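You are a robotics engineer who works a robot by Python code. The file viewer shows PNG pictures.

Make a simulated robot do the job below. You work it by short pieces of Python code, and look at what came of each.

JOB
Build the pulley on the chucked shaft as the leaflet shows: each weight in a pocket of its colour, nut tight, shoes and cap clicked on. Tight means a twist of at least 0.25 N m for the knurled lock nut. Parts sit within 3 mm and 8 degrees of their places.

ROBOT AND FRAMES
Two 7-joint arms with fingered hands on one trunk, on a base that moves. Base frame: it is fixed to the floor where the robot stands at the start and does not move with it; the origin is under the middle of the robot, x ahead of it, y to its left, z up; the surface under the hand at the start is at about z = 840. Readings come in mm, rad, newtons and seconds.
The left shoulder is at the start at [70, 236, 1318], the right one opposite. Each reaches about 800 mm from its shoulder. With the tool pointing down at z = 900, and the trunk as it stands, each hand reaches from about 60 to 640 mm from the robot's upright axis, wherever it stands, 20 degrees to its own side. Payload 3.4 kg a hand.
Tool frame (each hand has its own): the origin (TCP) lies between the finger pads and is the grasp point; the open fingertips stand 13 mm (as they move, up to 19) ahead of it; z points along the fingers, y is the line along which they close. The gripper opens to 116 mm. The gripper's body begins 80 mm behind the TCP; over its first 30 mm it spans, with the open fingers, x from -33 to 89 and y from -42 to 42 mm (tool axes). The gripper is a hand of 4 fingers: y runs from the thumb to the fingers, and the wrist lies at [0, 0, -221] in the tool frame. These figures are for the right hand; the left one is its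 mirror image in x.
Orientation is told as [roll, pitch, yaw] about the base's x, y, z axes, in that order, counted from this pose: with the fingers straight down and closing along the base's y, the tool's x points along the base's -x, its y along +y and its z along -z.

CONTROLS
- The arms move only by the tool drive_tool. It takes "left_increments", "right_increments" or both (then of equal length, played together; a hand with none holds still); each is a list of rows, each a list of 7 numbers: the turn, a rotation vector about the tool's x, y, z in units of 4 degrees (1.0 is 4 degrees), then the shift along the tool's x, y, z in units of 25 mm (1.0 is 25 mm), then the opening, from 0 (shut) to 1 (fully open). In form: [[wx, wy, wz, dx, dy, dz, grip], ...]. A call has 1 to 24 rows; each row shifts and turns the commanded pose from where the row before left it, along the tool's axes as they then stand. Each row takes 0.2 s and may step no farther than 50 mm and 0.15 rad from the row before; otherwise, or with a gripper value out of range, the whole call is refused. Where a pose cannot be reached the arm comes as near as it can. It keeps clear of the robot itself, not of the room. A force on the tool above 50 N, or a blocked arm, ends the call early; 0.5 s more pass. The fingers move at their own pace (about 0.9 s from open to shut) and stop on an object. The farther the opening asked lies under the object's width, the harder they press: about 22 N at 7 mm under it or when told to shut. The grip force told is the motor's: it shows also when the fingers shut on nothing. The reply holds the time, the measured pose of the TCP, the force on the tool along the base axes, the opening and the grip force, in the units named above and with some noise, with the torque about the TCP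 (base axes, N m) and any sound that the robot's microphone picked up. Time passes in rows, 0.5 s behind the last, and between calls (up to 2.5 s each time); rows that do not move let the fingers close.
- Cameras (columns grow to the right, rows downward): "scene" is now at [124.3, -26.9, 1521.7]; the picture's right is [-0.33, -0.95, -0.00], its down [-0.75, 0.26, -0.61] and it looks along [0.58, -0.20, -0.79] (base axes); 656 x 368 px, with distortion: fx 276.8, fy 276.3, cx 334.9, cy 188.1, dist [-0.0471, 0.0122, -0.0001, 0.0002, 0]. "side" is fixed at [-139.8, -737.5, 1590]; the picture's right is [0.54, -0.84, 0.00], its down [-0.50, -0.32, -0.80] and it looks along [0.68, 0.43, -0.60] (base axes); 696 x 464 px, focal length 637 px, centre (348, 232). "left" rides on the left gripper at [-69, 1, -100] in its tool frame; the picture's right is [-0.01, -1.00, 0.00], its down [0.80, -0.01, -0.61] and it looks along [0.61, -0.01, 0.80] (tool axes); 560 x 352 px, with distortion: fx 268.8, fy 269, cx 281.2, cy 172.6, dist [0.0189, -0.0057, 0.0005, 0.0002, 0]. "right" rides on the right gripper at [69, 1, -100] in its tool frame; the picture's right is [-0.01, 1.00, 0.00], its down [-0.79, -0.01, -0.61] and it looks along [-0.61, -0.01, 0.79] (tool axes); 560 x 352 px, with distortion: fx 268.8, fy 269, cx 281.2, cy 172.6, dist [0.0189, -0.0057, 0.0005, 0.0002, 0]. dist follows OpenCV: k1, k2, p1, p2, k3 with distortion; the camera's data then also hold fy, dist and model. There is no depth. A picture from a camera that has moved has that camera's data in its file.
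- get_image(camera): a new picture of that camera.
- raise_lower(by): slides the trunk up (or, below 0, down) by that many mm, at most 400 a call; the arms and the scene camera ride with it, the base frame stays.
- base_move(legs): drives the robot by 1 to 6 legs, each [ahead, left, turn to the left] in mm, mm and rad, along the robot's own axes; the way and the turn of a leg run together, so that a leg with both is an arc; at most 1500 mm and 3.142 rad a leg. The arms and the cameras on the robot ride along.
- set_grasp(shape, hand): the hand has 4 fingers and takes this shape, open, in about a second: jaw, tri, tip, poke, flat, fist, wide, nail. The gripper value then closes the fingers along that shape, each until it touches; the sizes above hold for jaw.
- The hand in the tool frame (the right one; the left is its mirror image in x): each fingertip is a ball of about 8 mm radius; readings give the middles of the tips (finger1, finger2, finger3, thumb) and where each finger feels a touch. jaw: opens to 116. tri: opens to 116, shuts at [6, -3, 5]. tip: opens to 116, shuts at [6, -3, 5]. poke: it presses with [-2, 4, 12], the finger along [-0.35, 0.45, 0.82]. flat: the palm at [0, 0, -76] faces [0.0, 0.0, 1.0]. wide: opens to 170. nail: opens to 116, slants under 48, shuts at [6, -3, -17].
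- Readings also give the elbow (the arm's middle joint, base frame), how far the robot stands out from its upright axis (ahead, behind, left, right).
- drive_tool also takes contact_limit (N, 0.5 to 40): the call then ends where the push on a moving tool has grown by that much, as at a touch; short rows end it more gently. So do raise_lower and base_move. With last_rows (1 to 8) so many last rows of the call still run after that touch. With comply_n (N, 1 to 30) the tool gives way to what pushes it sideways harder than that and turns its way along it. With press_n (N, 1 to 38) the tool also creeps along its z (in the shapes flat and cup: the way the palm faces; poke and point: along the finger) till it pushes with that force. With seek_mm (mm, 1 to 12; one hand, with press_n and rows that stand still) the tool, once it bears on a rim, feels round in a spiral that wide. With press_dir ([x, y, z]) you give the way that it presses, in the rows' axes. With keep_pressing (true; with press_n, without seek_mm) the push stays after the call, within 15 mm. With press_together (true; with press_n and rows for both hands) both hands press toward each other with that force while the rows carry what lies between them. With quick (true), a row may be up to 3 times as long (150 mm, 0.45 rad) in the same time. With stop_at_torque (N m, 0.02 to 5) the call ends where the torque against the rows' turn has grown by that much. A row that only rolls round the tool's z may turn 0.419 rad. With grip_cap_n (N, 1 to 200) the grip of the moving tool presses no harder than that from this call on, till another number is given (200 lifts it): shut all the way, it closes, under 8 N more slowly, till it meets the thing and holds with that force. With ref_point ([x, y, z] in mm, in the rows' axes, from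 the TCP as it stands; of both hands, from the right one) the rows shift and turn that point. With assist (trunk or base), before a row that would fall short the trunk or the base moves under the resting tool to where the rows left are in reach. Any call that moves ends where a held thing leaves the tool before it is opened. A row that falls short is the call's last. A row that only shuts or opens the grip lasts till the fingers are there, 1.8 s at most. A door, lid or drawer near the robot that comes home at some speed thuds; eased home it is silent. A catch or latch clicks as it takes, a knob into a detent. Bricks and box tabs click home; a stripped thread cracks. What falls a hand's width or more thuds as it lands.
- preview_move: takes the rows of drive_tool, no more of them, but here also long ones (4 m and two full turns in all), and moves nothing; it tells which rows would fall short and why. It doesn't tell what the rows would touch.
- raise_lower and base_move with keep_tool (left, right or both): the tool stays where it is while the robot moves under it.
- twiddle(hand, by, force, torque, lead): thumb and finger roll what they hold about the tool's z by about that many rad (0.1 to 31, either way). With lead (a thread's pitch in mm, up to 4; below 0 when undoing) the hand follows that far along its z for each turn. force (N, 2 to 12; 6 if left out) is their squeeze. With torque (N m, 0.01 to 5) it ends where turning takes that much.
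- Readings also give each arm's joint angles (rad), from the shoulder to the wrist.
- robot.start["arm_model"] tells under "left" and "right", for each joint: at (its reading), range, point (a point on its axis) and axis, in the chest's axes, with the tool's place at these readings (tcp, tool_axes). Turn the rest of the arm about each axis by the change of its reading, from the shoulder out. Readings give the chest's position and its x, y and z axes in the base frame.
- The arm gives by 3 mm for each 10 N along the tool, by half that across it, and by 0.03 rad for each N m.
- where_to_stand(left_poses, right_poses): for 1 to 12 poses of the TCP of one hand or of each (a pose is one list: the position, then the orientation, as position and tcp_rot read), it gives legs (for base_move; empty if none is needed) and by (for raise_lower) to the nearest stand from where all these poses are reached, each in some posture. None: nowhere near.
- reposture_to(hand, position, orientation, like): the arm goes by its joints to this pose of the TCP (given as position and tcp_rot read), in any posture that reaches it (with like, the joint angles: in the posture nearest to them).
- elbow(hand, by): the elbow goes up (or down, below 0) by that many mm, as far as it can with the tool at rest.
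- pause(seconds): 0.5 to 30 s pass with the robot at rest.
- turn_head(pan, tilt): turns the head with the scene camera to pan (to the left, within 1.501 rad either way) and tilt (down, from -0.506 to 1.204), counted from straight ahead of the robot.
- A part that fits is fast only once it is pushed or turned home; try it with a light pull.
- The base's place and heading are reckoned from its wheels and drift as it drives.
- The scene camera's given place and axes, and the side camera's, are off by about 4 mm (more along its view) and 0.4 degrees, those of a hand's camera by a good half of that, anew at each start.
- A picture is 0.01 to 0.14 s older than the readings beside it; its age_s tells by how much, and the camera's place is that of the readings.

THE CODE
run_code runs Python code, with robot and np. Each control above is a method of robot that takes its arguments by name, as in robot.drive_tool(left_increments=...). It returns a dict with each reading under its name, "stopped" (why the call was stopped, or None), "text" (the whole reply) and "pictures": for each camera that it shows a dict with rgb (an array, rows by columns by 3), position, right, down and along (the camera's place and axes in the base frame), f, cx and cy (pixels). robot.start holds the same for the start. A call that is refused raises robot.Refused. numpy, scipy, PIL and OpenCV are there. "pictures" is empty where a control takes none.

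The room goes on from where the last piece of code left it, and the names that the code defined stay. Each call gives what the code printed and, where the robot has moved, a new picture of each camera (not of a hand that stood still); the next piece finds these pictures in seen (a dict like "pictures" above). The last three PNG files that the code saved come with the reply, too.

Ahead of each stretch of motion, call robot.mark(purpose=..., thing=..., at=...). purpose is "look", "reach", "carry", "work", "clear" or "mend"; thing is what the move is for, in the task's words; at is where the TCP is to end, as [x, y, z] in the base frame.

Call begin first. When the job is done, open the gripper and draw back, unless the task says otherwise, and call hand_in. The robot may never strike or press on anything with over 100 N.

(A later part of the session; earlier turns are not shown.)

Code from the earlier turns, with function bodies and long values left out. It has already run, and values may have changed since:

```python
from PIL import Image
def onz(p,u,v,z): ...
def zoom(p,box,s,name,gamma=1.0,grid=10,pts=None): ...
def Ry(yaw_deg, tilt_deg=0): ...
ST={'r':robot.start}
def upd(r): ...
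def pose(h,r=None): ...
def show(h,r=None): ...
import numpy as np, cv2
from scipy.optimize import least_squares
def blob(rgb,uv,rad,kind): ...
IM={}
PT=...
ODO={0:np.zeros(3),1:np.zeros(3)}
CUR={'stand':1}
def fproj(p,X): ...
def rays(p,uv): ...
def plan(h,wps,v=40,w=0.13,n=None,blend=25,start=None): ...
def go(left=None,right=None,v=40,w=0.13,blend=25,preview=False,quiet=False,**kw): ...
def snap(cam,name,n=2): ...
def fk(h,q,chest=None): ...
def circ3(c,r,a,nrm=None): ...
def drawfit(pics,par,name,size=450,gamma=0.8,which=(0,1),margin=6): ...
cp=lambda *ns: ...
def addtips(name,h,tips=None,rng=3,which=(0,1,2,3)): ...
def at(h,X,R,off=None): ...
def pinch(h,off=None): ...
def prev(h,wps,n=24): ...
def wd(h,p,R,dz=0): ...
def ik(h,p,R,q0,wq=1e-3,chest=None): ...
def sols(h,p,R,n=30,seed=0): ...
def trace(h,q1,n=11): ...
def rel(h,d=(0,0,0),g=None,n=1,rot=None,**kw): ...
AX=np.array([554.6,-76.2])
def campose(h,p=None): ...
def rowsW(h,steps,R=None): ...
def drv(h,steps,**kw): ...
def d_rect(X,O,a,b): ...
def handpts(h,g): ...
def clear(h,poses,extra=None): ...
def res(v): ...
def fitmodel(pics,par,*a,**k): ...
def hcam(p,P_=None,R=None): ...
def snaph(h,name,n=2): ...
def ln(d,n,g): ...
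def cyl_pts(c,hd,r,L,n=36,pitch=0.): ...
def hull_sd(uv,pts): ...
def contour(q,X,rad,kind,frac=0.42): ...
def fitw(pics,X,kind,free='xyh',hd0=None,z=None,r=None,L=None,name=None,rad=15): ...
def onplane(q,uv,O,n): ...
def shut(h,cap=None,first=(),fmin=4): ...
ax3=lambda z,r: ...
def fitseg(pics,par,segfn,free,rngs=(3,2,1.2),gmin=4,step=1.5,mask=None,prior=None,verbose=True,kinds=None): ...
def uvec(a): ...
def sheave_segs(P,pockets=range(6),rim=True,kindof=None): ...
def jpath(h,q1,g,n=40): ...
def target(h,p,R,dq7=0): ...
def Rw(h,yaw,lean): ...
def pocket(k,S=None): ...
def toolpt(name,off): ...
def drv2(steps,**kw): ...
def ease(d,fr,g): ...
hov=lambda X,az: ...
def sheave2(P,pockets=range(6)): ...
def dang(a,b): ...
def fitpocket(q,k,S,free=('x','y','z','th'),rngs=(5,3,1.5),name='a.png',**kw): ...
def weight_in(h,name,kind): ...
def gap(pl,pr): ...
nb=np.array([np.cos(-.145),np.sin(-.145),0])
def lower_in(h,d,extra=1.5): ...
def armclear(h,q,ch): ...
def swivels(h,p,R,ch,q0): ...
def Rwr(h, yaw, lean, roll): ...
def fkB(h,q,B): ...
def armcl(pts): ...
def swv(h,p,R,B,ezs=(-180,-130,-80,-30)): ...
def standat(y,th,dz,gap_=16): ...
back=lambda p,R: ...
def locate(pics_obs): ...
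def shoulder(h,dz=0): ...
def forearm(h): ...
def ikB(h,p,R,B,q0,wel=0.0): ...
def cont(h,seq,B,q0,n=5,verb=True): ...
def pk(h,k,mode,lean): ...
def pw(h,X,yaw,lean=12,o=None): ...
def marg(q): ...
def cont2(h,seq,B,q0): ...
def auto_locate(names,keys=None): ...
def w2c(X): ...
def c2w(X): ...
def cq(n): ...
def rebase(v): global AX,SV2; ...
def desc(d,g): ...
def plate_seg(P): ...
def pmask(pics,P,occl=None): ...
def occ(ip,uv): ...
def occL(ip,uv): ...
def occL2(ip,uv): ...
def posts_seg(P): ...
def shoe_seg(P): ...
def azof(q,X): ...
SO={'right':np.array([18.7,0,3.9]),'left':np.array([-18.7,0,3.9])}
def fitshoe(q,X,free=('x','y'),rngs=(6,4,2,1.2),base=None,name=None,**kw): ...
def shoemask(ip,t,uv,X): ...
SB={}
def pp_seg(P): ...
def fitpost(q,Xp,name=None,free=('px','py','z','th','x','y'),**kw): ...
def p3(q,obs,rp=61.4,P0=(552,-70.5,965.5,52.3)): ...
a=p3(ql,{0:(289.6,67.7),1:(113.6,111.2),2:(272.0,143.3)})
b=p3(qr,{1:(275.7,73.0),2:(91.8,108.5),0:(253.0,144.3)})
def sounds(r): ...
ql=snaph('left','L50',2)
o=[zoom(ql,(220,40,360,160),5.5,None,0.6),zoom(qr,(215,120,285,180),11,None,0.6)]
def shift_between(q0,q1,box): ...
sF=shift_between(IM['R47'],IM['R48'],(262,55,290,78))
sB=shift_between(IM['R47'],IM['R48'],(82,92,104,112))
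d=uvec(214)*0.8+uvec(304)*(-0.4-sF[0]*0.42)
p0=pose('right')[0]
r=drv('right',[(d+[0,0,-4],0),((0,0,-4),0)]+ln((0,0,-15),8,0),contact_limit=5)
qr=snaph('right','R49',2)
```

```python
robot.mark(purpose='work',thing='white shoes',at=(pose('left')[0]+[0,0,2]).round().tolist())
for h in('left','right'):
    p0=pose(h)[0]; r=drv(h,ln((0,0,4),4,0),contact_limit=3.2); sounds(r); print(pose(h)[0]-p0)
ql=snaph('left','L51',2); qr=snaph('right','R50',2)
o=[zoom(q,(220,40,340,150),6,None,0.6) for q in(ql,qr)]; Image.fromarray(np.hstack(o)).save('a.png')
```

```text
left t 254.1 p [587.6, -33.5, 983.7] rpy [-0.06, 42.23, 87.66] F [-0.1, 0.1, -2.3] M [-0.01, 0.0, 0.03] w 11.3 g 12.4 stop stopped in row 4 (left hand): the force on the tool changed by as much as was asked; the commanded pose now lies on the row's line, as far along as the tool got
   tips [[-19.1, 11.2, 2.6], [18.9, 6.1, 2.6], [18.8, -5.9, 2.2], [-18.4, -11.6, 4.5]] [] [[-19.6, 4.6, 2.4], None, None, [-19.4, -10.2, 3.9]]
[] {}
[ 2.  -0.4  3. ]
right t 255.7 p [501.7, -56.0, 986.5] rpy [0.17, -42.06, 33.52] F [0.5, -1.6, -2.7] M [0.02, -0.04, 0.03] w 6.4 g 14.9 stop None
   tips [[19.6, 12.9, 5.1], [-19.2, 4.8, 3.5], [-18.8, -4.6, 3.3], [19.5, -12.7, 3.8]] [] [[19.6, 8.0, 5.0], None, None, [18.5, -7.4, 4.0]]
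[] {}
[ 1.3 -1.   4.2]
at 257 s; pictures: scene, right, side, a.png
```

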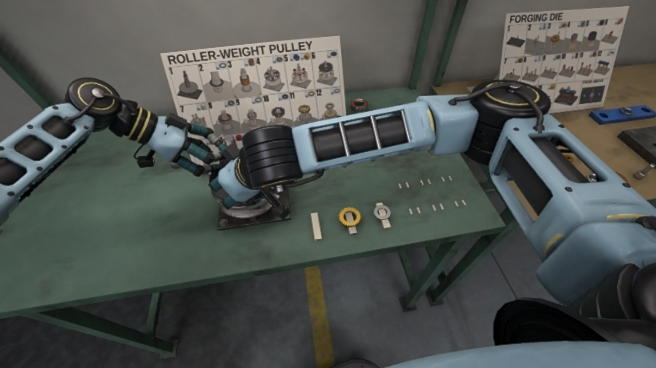

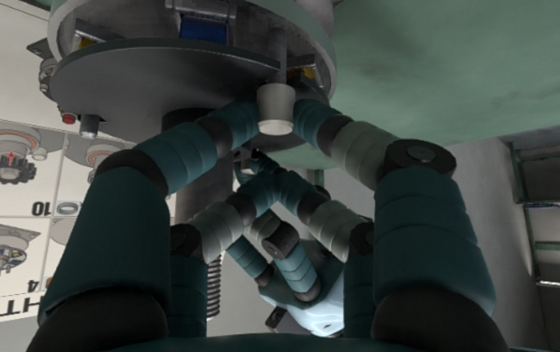

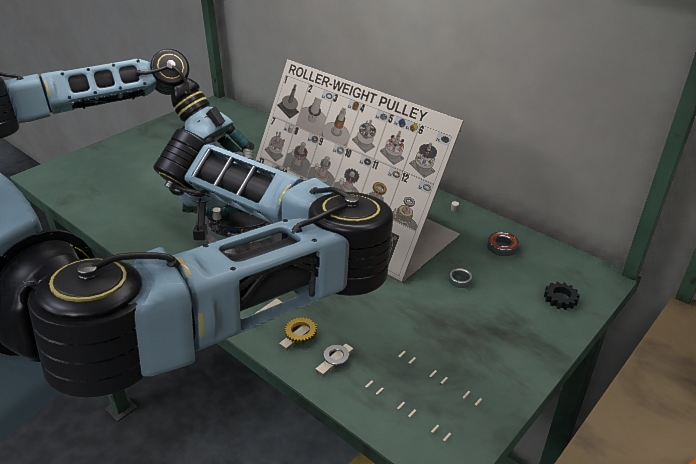

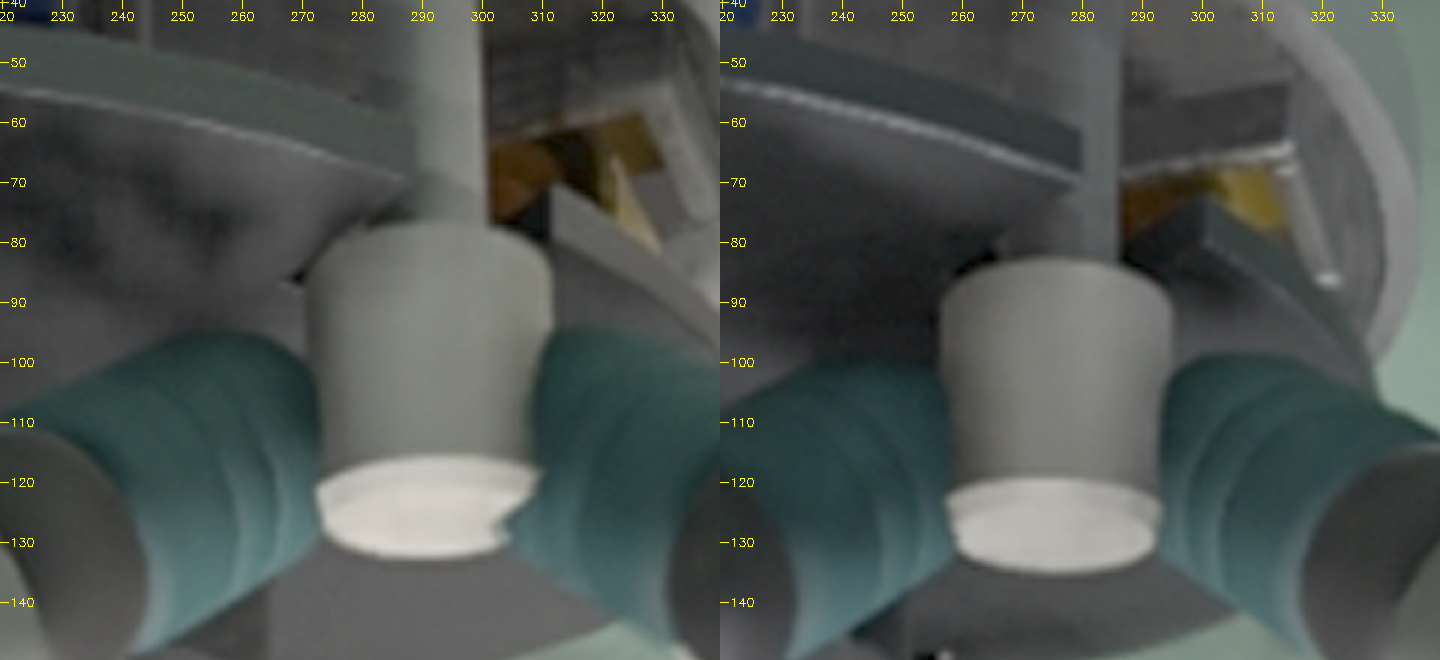

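```python
zl=pose('left')[1][:,2]; zr=pose('right')[1][:,2]
robot.mark(purpose='clear',thing='white shoes',at=(pose('left')[0]-zl*25+[0,0,8]).round().tolist())
r=drv2({'left':[((0,0,-1.5),0),((0,0,-1.2),0),((0,0,0),0.25)]+ease(-zl*25+[0,0,8],[1,2,2],0.25),'right':[((0,0,-1.9),0),((0,0,-1.7),0),((0,0,0),0.25)]+ease(-zr*25+[0,0,8],[1,2,2],0.25)}); sounds(r)
ql=snaph('left','L52',3); qr=snaph('right','R51',3)
o=[zoom(q,(60,0,380,150),4.5,None,0.6) for q in(ql,qr)]; Image.fromarray(np.vstack(o)).save('a.png')
```

```text
left t 259.1 p [587.1, -16.3, 1005.9] rpy [-0.06, 42.17, 87.66] F [0.1, -0.1, 0.1] M [-0.03, -0.02, 0.03] w 28.4 g 0.1 stop None
   tips [[-19.1, 22.3, 4.6], [19.1, 22.1, 5.8], [18.7, -21.4, 3.9], [-19.0, -23.4, 4.3]] None
right t 259.1 p [487.4, -63.4, 1007.7] rpy [0.11, -42.06, 33.52] F [-0.1, -0.3, -0.5] M [-0.02, -0.02, -0.03] w 29.6 g 0.1 stop None
   tips [[18.6, 23.0, 3.5], [-18.6, 23.4, 5.1], [-18.7, -22.6, 5.2], [19.6, -21.7, 4.0]] None
[] {}
at 259 s; pictures: scene, right, left, side, a.png
```

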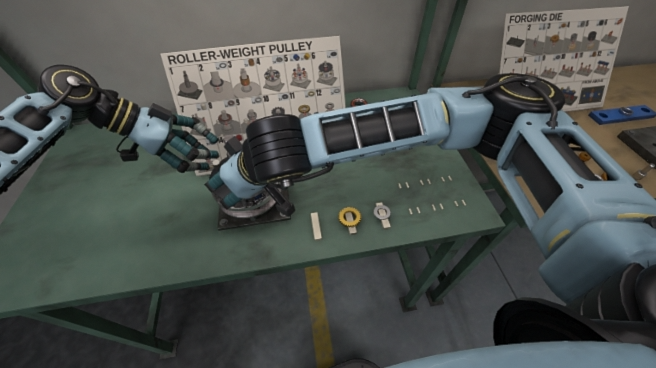

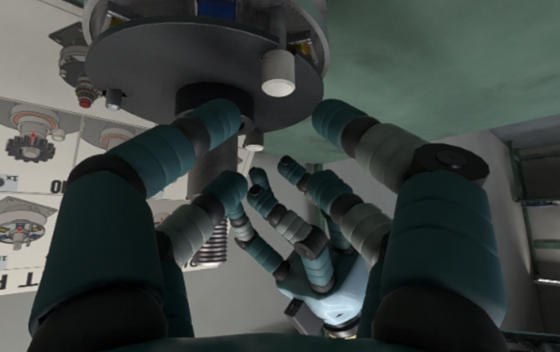

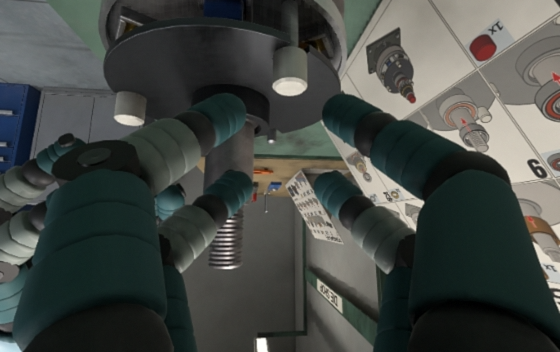

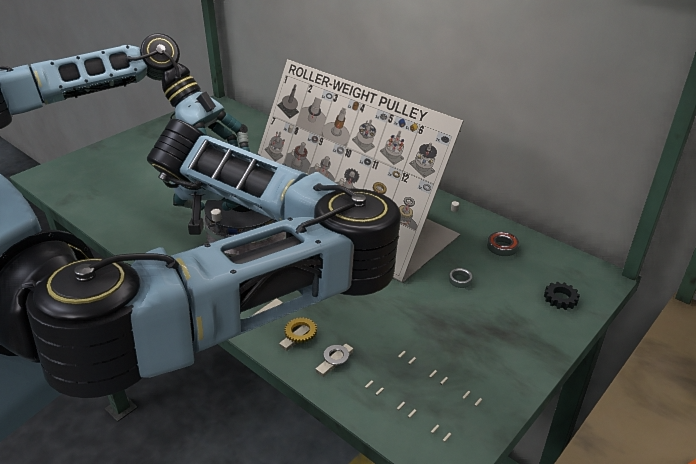

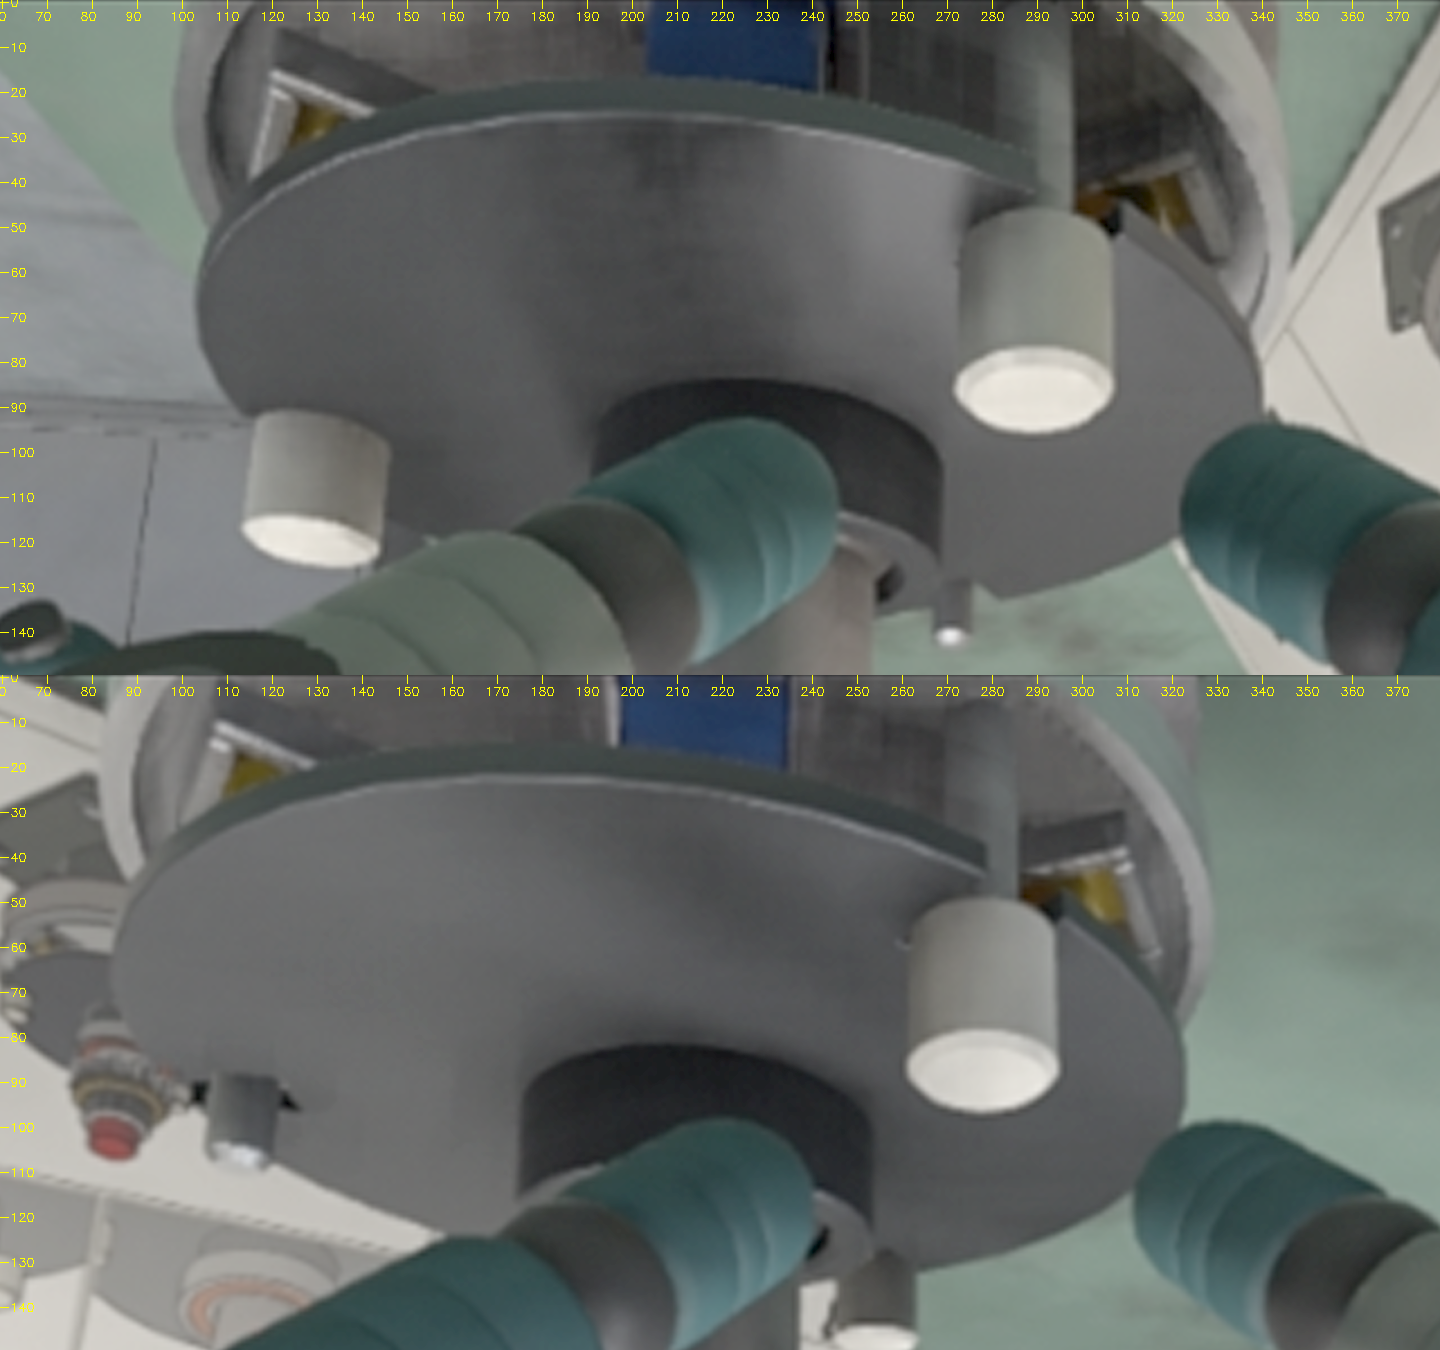

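```python
qL=np.array(ST['r']['left_joint angles']); qR=np.array(ST['r']['right_joint angles'])
ShB=w2c((906,-336.5,850.5)); BE=w2c((832,-471,853)); SP=w2c((702.5,-443.2,851)); SK=w2c((748,-610,852)); GE=w2c((437.5,-281.5,855)); WA=w2c((425.2,-358.7,855)); NU=w2c((766,105.5,854)); CA=w2c((940,25,850)); A=np.r_[AX,0]
PB=A+uvec(292.4)*61.4+[0,0,966]
def sh_(nm,h,X,yaw,lean=42): R=Rw(h,yaw,lean); return (nm,at(h,X,R),R)
def up_(nm,X,yaw): return (nm,np.array(X,float),Ry(yaw))
for B in [(280,-135,1208,0),(280,-135,1270,0)]:
    print(B)
    q,_=cont('right',[sh_('via','right',(740,-500,960),50),sh_('shoeB','right',ShB,50),sh_('via','right',(740,-500,960),60),sh_('post','right',PB,100),up_('bear',BE,100),up_('top',A+[0,0,1075],120),up_('seat',A+[0,0,985],120),up_('spacer',SP,110),up_('sprk',SK,100)],B,qR)
    cont('left',[up_('via',(720,190,960),90),up_('nut',NU,90),up_('top',A+[0,0,1075],90),sh_('cap','left',CA,125),sh_('captop','left',A+[0,0,1060],80)],B,qL)
for B in [(280,-135,1318,0),(280,-135,1400,0)]:
    print(B); cont('right',[up_('top',A+[0,0,1075],120),up_('gear',GE,130),up_('wash',WA,130),up_('top',A+[0,0,1075],120)],B,q)
```

```text
(280, -135, 1208, 0)
   right via e 0.00/0.00 q [1.08, 1.64, -1.32, 1.86, -1.01, 0.81, 0.63] marg 0.65 j4 wd 391 elb [358, -644, 1212] wr [652, -605, 1141]
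   right shoeB e 0.00/0.00 q [1.07, 0.76, -1.34, 1.22, -1.43, 0.7, 0.91] marg 1.16 j2 wd 506 elb [541, -537, 1110] wr [817, -434, 1031]
   right via e 0.00/0.00 q [0.96, 1.58, -1.17, 1.75, -0.93, 0.96, 0.42] marg 0.76 j4 wd 415 elb [374, -643, 1204] wr [671, -619, 1141]
   right post e 0.00/0.00 q [1.07, 0.85, -1.32, 2.33, -1.64, 1.0, 1.18] marg 0.18 j4 wd 281 elb [527, -557, 1118] wr [600, -262, 1147]
   right bear e 0.00/0.00 q [1.31, 0.81, -1.58, 1.18, -1.66, 1.31, 0.21] marg 0.69 j6 wd 511 elb [550, -547, 1154] wr [832, -463, 1075]
   right top e 0.00/0.00 q [2.07, 0.11, -1.64, 1.95, -1.1, 1.38, 1.25] marg 0.51 j2 wd 373 elb [589, -369, 1340] wr [552, -70, 1297]
   right seat e 0.00/0.00 q [1.85, 0.07, -1.76, 1.99, -1.38, 1.31, 1.35] marg 0.47 j2 wd 363 elb [613, -360, 1279] wr [552, -70, 1207]
   right spacer e 0.00/0.00 q [1.27, 1.18, -1.65, 1.89, -1.8, 1.27, 0.4] marg 0.63 j4 wd 386 elb [472, -611, 1168] wr [702, -436, 1073]
   right sprk e 0.00/0.00 q [1.18, 1.23, -1.48, 1.37, -1.64, 1.27, -0.03] marg 0.74 j6 wd 484 elb [459, -617, 1166] wr [749, -603, 1074]
   left via e 0.00/0.00 q [1.6, 1.24, -1.69, 1.9, -1.59, 1.49, 0.66] marg 0.52 j6 wd 383 elb [463, 352, 1208] wr [720, 190, 1181]
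   left nut e 0.00/0.00 q [1.32, 0.89, -1.65, 1.64, -1.75, 1.31, 0.78] marg 0.69 j6 wd 436 elb [535, 298, 1158] wr [763, 113, 1075]
   left top e 0.00/0.00 q [2.11, 0.6, -1.68, 2.33, -1.11, 1.42, 1.67] marg 0.19 j4 wd 282 elb [557, 233, 1330] wr [553, -70, 1296]
   left cap e 0.00/0.00 q [1.12, 0.55, -1.32, 0.92, -1.32, 0.79, 0.68] marg 0.89 j4 wd 542 elb [573, 223, 1107] wr [858, 146, 1031]
   left captop e 0.01/0.01 q [1.3, 1.19, -1.16, 2.51, -1.17, 1.09, 1.09] marg 0.00 j4 wd 235 elb [473, 347, 1185] wr [577, 65, 1241]
(280, -135, 1270, 0)
   right via e 0.00/0.00 q [0.88, 1.57, -1.29, 1.79, -0.97, 0.67, 0.49] marg 0.72 j4 wd 406 elb [374, -643, 1260] wr [652, -605, 1141]
   right shoeB e 0.00/0.00 q [0.96, 0.65, -1.31, 1.03, -1.36, 0.64, 0.72] marg 0.99 j4 wd 531 elb [544, -512, 1143] wr [817, -434, 1031]
   right via e 0.00/0.00 q [0.78, 1.51, -1.15, 1.68, -0.91, 0.85, 0.29] marg 0.84 j4 wd 429 elb [387, -640, 1248] wr [671, -619, 1141]
   right post e 0.00/0.00 q [0.88, 0.84, -1.34, 2.25, -1.78, 0.95, 1.08] marg 0.26 j4 wd 301 elb [510, -553, 1147] wr [600, -262, 1147]
   right bear e 0.00/0.00 q [1.16, 0.72, -1.52, 1.03, -1.72, 1.22, 0.15] marg 0.79 j6 wd 531 elb [554, -527, 1182] wr [832, -463, 1075]
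   right top e 0.00/0.00 q [1.87, 0.09, -1.68, 1.99, -1.33, 1.37, 1.34] marg 0.49 j2 wd 364 elb [611, -365, 1349] wr [552, -70, 1297]
   right seat e 0.00/0.00 q [1.62, 0.06, -1.8, 1.97, -1.62, 1.34, 1.38] marg 0.46 j2 wd 368 elb [622, -358, 1277] wr [552, -70, 1207]
   right spacer e 0.00/0.00 q [1.1, 1.1, -1.63, 1.76, -1.89, 1.16, 0.39] marg 0.75 j4 wd 412 elb [481, -600, 1202] wr [702, -436, 1073]
   right sprk e 0.00/0.00 q [1.02, 1.13, -1.44, 1.23, -1.67, 1.15, -0.07] marg 0.86 j6 wd 504 elb [472, -604, 1200] wr [749, -603, 1074]
   left via e 0.00/0.00 q [1.38, 1.21, -1.63, 1.86, -1.7, 1.37, 0.66] marg 0.64 j6 wd 393 elb [468, 349, 1245] wr [720, 190, 1181]
   left nut e 0.00/0.00 q [1.16, 0.83, -1.61, 1.52, -1.84, 1.22, 0.75] marg 0.79 j6 wd 459 elb [537, 285, 1187] wr [763, 113, 1075]
   left top e 0.00/0.00 q [1.89, 0.58, -1.72, 2.38, -1.37, 1.4, 1.76] marg 0.13 j4 wd 270 elb [580, 230, 1342] wr [553, -70, 1296]
   left cap e 0.00/0.00 q [1.03, 0.4, -1.25, 0.64, -1.25, 0.77, 0.44] marg 0.61 j4 wd 566 elb [577, 184, 1142] wr [858, 146, 1031]
   left captop e 0.02/0.02 q [1.1, 1.2, -1.23, 2.51, -1.38, 1.0, 1.01] marg 0.00 j4 wd 235 elb [464, 348, 1222] wr [577, 65, 1241]
(280, -135, 1318, 0)
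   right top e 0.00/0.00 q [1.69, 0.08, -1.72, 1.99, -1.51, 1.39, 1.37] marg 0.48 j2 wd 363 elb [621, -362, 1349] wr [552, -70, 1297]
   right gear e 0.00/0.00 q [0.85, 0.85, -2.06, 2.36, -2.68, 1.32, 1.1] marg 0.15 j4 wd 274 elb [488, -559, 1178] wr [437, -276, 1076]
   right wash e 0.00/0.00 q [0.49, 1.26, -1.76, 2.44, -2.8, 1.17, 0.8] marg 0.06 j5 wd 255 elb [395, -621, 1219] wr [425, -353, 1076]
   right top e 0.00/0.00 q [1.7, 0.08, -1.72, 1.99, -1.51, 1.39, 1.37] marg 0.48 j2 wd 363 elb [621, -362, 1351] wr [552, -70, 1297]
(280, -135, 1400, 0)
   right top e 0.00/0.00 q [1.41, 0.08, -1.79, 1.93, -1.8, 1.41, 1.36] marg 0.48 j2 wd 377 elb [618, -362, 1352] wr [552, -70, 1297]
   right gear e 0.00/0.00 q [0.72, 0.75, -2.06, 2.05, -2.76, 1.14, 1.08] marg 0.11 j5 wd 349 elb [481, -537, 1228] wr [437, -276, 1077]
   right wash e 0.00/0.00 q [0.43, 1.08, -1.79, 2.12, -2.86, 1.02, 0.83] marg 0.00 j5 wd 334 elb [407, -597, 1259] wr [425, -353, 1077]
   right top e 0.00/0.00 q [1.42, 0.08, -1.79, 1.93, -1.8, 1.41, 1.36] marg 0.48 j2 wd 377 elb [618, -362, 1353] wr [552, -70, 1297]
at 259 s; pictures: none, as the robot has not moved
```

```python
zl=pose('left')[1][:,2]; zr=pose('right')[1][:,2]
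wl=[(pose('left')[0]+[-8,45,5],None,0.25),((490,200,985),Rw('left',90,10),0.33)]
wr=[(pose('right')[0]+uvec(225)*50+[0,0,4],None,0.25),((465,-260,1000),Rw('right',42,42),0.25),((530,-455,955),Rw('right',50,42),0.25)]
N=len(plan('right',wr)); pl=plan('left',wl,n=N);pr=plan('right',wr,n=N); clear('left',pl); clear('right',pr); print(N,gap(pl,pr))
r=go(left=wl,right=wr,preview=True); assert r['text'].startswith('every')
robot.mark(purpose='reach',thing='third white shoe',at=[766,-483,955])
r=go(left=wl,right=wr)
snap('scene','s3e',3); snap('side','d3e',3); snaph('left','L53',2); snaph('right','R52',2)
r=upd(robot.base_move(legs=[[236,-28,0]])); print(r['robot x, y, heading'],r['stopped']); show('left'); show('right')
CUR['stand']=4; ODO[4]=np.zeros(3); snap('scene','s4a',3)
v,T=auto_locate(['s4a'],[k for k in PT if k not in('shoeR','shoeB','shoeL','blue1','yel1')])
```

```text
left clear {'leaf': 129, 'shaft': 27, 'table': 129, 'disc': 11, 'wall': 370} wrist dist 435 524
right clear {'leaf': 146, 'shaft': 33, 'table': 91, 'disc': 14, 'wall': 368} wrist dist 282 438
12 72.45687457791334
12 rows; every row is in reach
left fingertips at the last pose, as now bent (base frame): [[466.0, 217.0, 978.0], [467.0, 180.0, 984.0], [511.0, 180.0, 985.0], [512.0, 218.0, 978.0]]
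right fingertips at the last pose, as now bent (base frame): [[505.0, -449.0, 940.0], [523.0, -427.0, 965.0], [558.0, -456.0, 965.0], [539.0, -478.0, 940.0]]
left t 262.1 p [489.6, 199.0, 983.8] rpy [0.0, 9.8, 90.01] F [-0.4, -0.1, 0.2] M [-0.03, 0.0, -0.02] w 35.6 g 0.1 stop None
   err [-0.4 -1.  -1.2] [0.2, 0.0, 0.01] tips [[-19.2, 26.3, 5.2], [18.4, 27.3, 5.2], [19.6, -26.9, 5.6], [-18.2, -25.7, 5.5]] q [1.491, 1.129, -1.459, 1.656, -1.456, 1.524, 0.524]
right t 262.1 p [528.5, -456.9, 955.2] rpy [0.23, -42.06, 49.85] F [0.5, -0.4, -0.2] M [-0.01, -0.02, 0.04] w 29.2 g 0.1 stop None
   err [-1.5 -1.9  0.2] [0.15, 0.09, 0.0] tips [[18.6, 23.0, 3.5], [-18.6, 23.4, 5.1], [-18.7, -22.6, 5.2], [19.6, -21.7, 4.0]] q [1.312, 1.415, -1.522, 1.637, -1.047, 0.833, 0.648]
["left joints allow a turn about the tool's z of: [3.491, -2.443]", "right joints allow a turn about the tool's z of: [2.269, -3.665]"]
[237.3, -135.7, 0.005] None
left t 264.5 p [729.2, 171.9, 984.0] rpy [0.17, 9.74, 90.24] F [-0.9, -0.8, -0.2] M [-0.03, 0.01, 0.02] w 35.6 g 0.0 stop None
right t 264.5 p [771.5, -483.3, 955.3] rpy [0.29, -41.77, 50.08] F [0.2, 0.0, -0.1] M [-0.02, 0.03, 0.01] w 29.2 g 0.0 stop None
9
offset [-1.1  6.2] 0.57 res [-0.3 -0.  -0.1 -0.1  0.1 -0.   0.1  0.1  0.2  0.1  0.1  0.8  0.1 -0.  -0.  -0.2 -0.2 -0.3]
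at 264 s; pictures: scene, right, left, side
```

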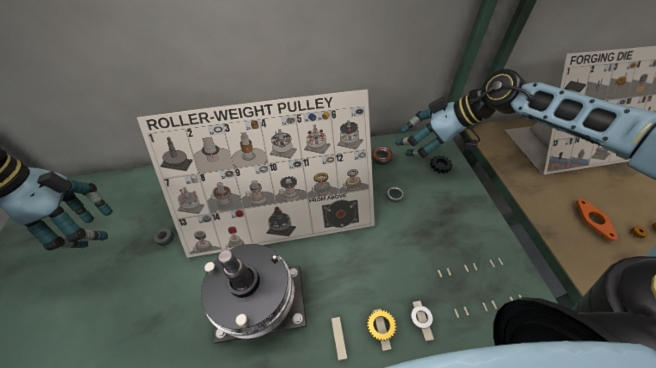

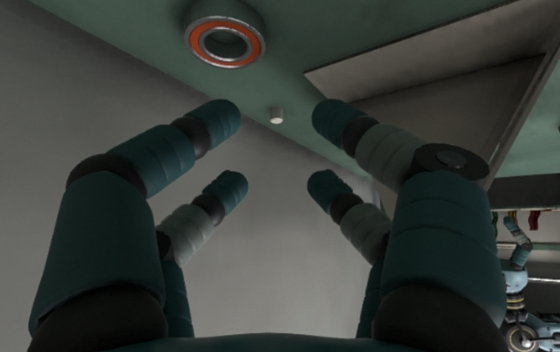

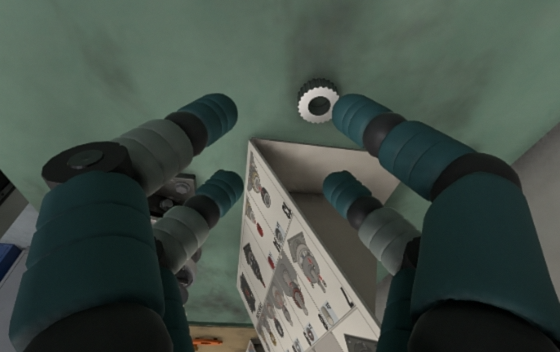

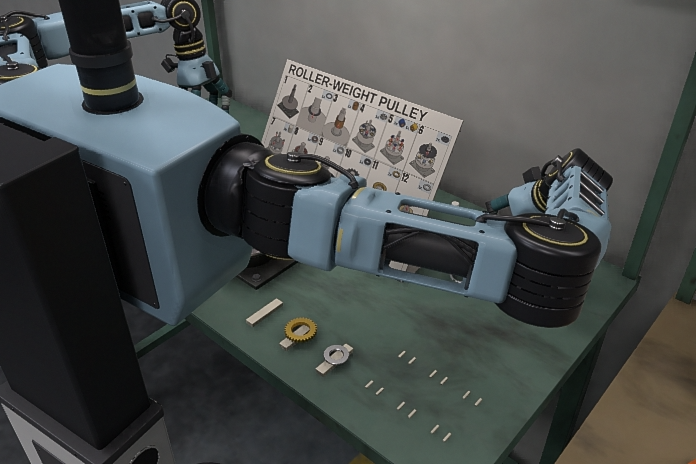

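```python
rebase([-1.2,6.2,np.radians(0.48)])
qr=snaph('right','R53',3); ql=snaph('left','L54',3)
X0=onz(qr,277,116,848); print(X0,w2c((906,-336.5,848)))
sB=fitshoe(qr,[X0[0],X0[1],840],rngs=(3,2,1.2),name='a.png')
for uv in((304,75),(352,100)): print(onz(qr,*uv,843), onz(qr,*uv,843)@nb)
RS=Rw('right',50,42); pS=at('right',[sB['x'],sB['y'],851+30],RS,SO['right'])
wr=[(pS+uvec(230)*40+[0,0,22],RS,0.25),(pS,RS,0.25,25)]
clear('right',plan('right',wr)+[(pS-[0,0,30],RS,0.25)]); prev('right',wr+[(pS-[0,0,30],RS,0.25)]);
```

```text
AX [553.4 -70. ] {'x': 554.3, 'y': -70.0, 'z': 928.5, 'th': 24.5}
[ 902.7 -328.7  848. ] [ 907.  -327.4  848. ]
{'r': 7.97, 'h': 15.27, 'c': 0.5, 'x': 901.79, 'y': -331.89, 'z': 840.0, 'az': -130.58} n 50 mad 0.22
[ 827.3 -376.8  843. ] 873.0817987271124
[ 816.2 -297.5  843. ] 850.642526155096
right clear {'leaf': 27, 'shaft': 366, 'table': 2, 'disc': 308, 'wall': 13} wrist dist 443 536
every row is in reach
at 264 s; pictures: scene, side, a.png
```

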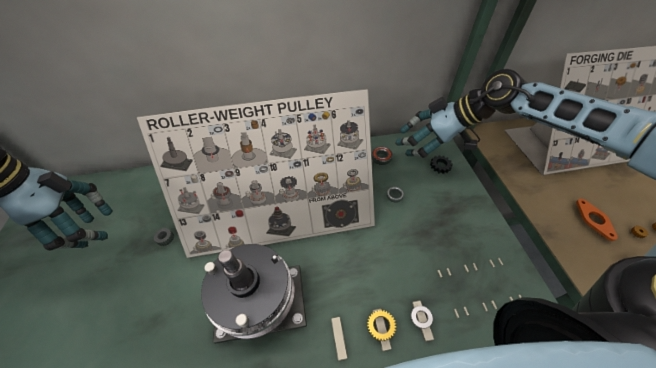

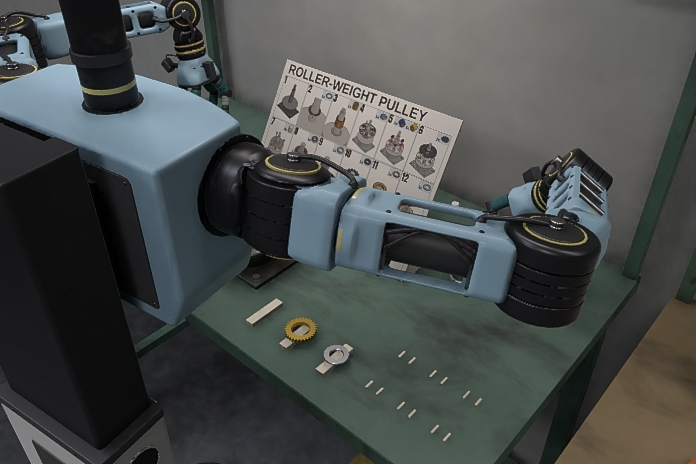

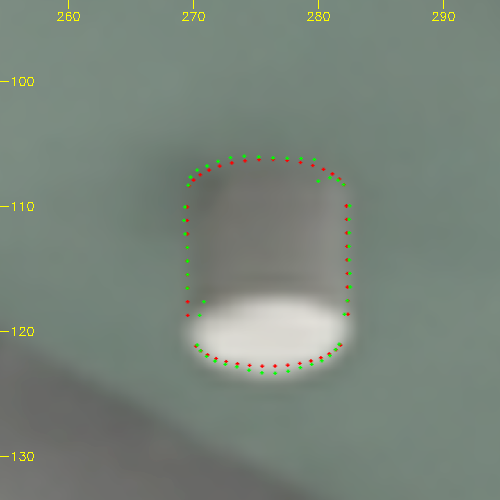

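```python
RS=Rw('right',56,42); pS=at('right',[903.5,-329.5,851+28],RS,SO['right'])
wr=[(pS+uvec(236)*45+[0,0,22],RS,0.25),(pS,RS,0.25,25)]
clear('right',plan('right',wr)+[(pS-[0,0,28],RS,0.25)]); r=prev('right',wr+[(pS-[0,0,28],RS,0.25)]); assert r['text'].startswith('every')
robot.mark(purpose='reach',thing='third white shoe',at=(pS-[0,0,28]).round().tolist())
r=go(right=wr); forearm('right')
qr=snaph('right','R54',3); sB=fitshoe(qr,[903.5,-329.5,840],name='a.png')
dr=np.array([sB['x'],sB['y'],851.3])-toolpt('R54',SO['right']); print(dr)
```

```text
right clear {'leaf': 39, 'shaft': 367, 'table': 2, 'disc': 309, 'wall': 9} wrist dist 446 549
every row is in reach
right t 266.6 p [909.4, -319.2, 893.9] rpy [-0.06, -41.94, 55.92] F [-0.2, 0.4, -0.4] M [0.01, 0.0, 0.01] w 29.2 g 0.0 stop None
   err [-0.4  0.9 -0.5] [-0.07, -0.0, -0.12] tips [[18.6, 23.0, 3.5], [-18.6, 23.4, 5.1], [-18.7, -22.6, 5.2], [19.6, -21.7, 4.0]] q [1.274, 0.642, -1.504, 0.962, -1.115, 0.806, 0.632]
["right joints allow a turn about the tool's z of: [2.793, -3.665]"]
right wrist [ 826.3 -441.6 1058.6] n 881 elbow [ 534.6 -511.3 1130.9] clear 42
{'r': 7.97, 'h': 15.27, 'c': 0.5, 'x': 902.3, 'y': -330.55, 'z': 840.0, 'az': -126.0} n 50 mad 0.22
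[ -0.5  -1.2 -27.5]
at 267 s; pictures: scene, right, side, a.png
```

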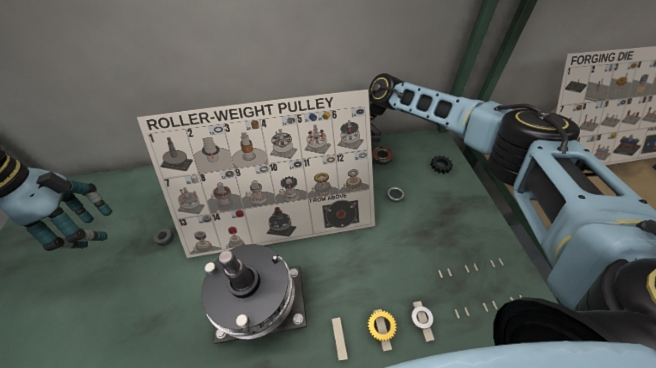

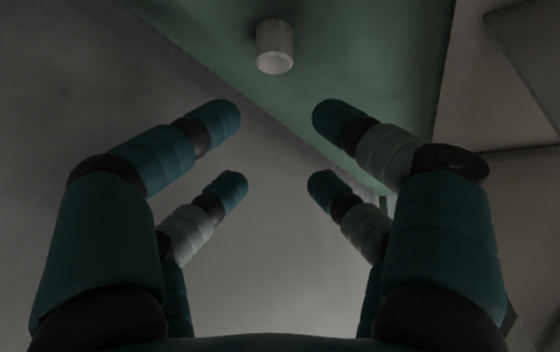

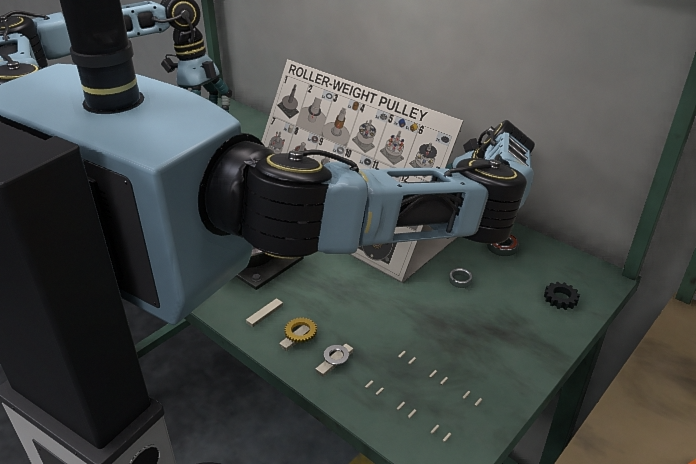

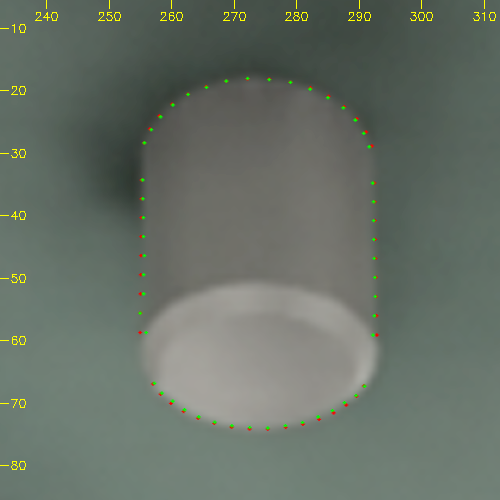

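```python
r=drv('right',desc(dr,0.25))
qr=snaph('right','R55',3); s=fitshoe(qr,[sB['x'],sB['y'],840],free='xyz',name='b.png')
d=np.array([s['x'],s['y'],s['z']+11.2])-toolpt('R55',SO['right']); print(d,'along',d@uvec(56),'across',d@uvec(146))
P_,R_t=IM['R55']['tool']; SB0=(np.array([s['x'],s['y'],s['z']])-P_)@R_t; print(SB0)
if abs(d@uvec(56))<1.3 and abs(d@uvec(146))<1.5 and abs(d[2])<1.2:
    r=shut('right',cap=7.5,fmin=5)
    qr=snaph('right','R56',3); zoom(qr,(220,60,340,160),6,'a.png',0.6)
```

```text
right t 267.9 p [908.8, -320.6, 866.1] rpy [-0.17, -42.11, 55.81] F [0.3, -0.2, -0.3] M [0.0, 0.05, -0.02] w 29.2 g 0.1 stop None
   tips [[18.6, 23.0, 3.5], [-18.6, 23.4, 5.1], [-18.7, -22.6, 5.2], [19.6, -21.7, 4.0]] [] None
{'r': 7.97, 'h': 15.27, 'c': 0.5, 'x': 902.6, 'y': -329.72, 'z': 839.63, 'az': -125.56} n 50 mad 0.25
[-0.1  0.8  0.2] along 0.5627957591178533 across 0.5440279161792951
[25.6  0.6 12.4]
right t 270.1 p [909.4, -319.7, 866.3] rpy [-0.06, -42.0, 55.81] F [-0.3, 0.5, -0.9] M [-0.01, 0.02, -0.01] w 6.3 g 7.2 stop None
   tips [[18.8, 14.9, 3.6], [-19.0, 4.9, 4.1], [-18.3, -5.3, 3.6], [19.1, -11.4, 4.9]] [] [[19.2, 9.9, 3.8], None, None, [17.5, -5.4, 5.2]]
at 270 s; pictures: scene, right, side, b.png, a.png
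```

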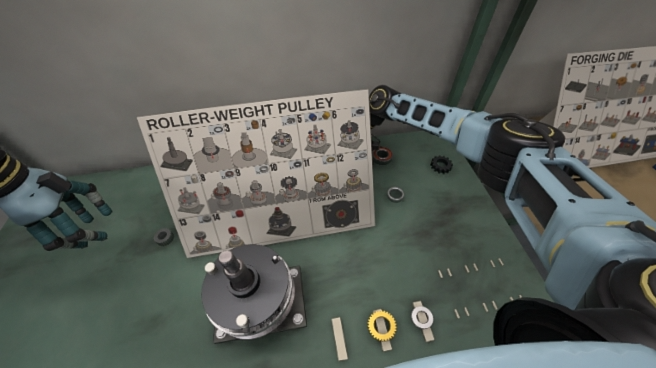

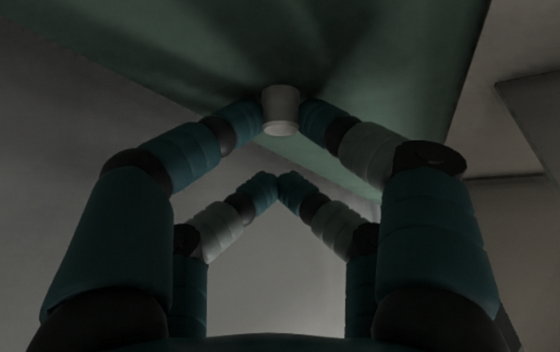

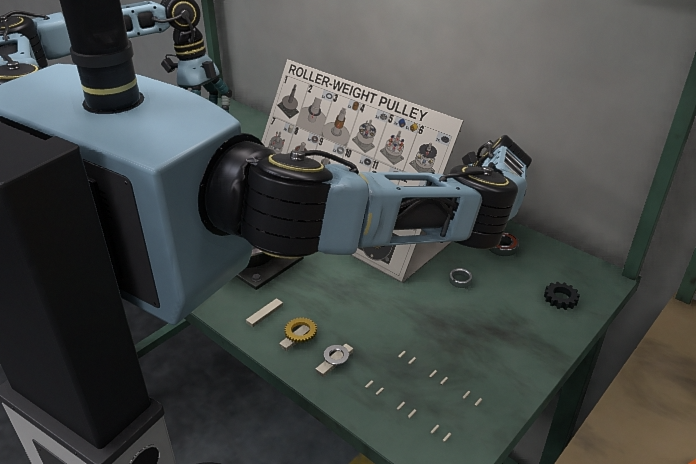

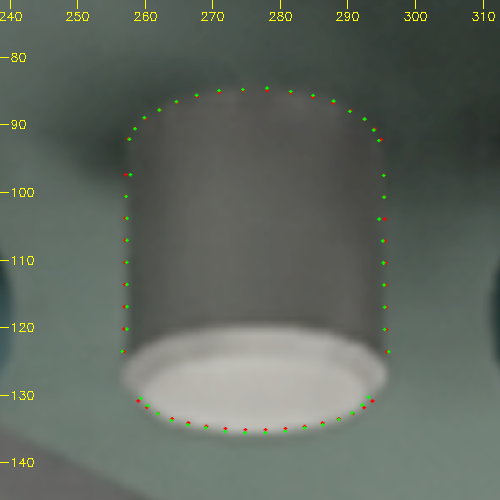

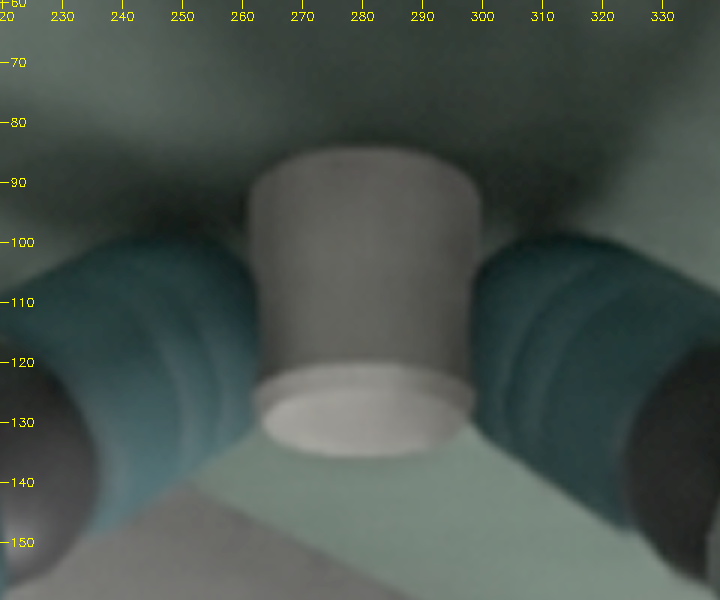

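```python
SB['right']=np.array([25.8,2.3,12.0])
q4=cq('s4a'); PB=onz(q4,*np.array(blob(q4['rgb'],fproj(q4,np.r_[AX,0]+uvec(292.6)*61.4+[0,0,965.5])[0],2.5,'grey'),float)[:2],965.5) if False else np.r_[AX,0]+uvec(292.6)*61.4+[0,0,965.5]
zoom(q4,(195,235,305,335),8,'a.png',0.8,pts=[fproj(q4,PB),fproj(q4,np.array([np.r_[AX,0]+uvec(292.6+120*k)*61.4+[0,0,970.5] for k in(1,2)])),fproj(q4,np.r_[AX,1057.5])])
RR=Rw('right',95,42); pR=at('right',PB+[0,0,11],RR,SB['right']); p0=pose('right')[0]
wr=[(p0+[-4,-6,34],None,None,22),((810,-465,950),Rw('right',62,42),None),((650,-440,995),Rw('right',82,42),None),(pR+uvec(275)*70+[0,0,8],RR,None),(pR,RR,None,22)]
pr=plan('right',wr); clear('right',pr); r=go(right=wr,preview=True); assert r['text'].startswith('every')
robot.mark(purpose='carry',thing='third white shoe',at=pR.round().tolist())
r=go(right=wr,grip_cap_n=14)
qr=snaph('right','R57',4); snap('scene','s4b',5); ql=snaph('left','L55',3)
zoom(qr,(180,10,460,160),5,'b.png',0.6);
```

```text
right clear {'leaf': 42, 'shaft': 11, 'table': 12, 'disc': 6, 'wall': 18} wrist dist 293 545
22 rows; every row is in reach
right fingertips at the last pose, as now bent (base frame): [[563.0, -130.0, 988.0], [569.0, -101.0, 1013.0], [580.0, -100.0, 1013.0], [589.0, -127.0, 987.0]]
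right t 275.1 p [576.4, -117.7, 1003.5] rpy [0.06, -42.0, 95.11] F [0.7, -0.6, 0.6] M [-0.02, 0.0, 0.05] w 7.1 g 13.7 stop None
   err [-1.9 -2.3  0.8] [-0.01, 0.04, 0.15] tips [[18.3, 14.0, 3.7], [-18.6, 5.8, 3.1], [-19.6, -5.9, 2.8], [19.1, -11.1, 3.6]] q [1.382, 0.86, -1.499, 2.257, -1.484, 0.888, 1.223]
["right joints allow a turn about the tool's z of: [1.745, -4.189]"]
at 275 s; pictures: scene, right, side, a.png, b.png
```

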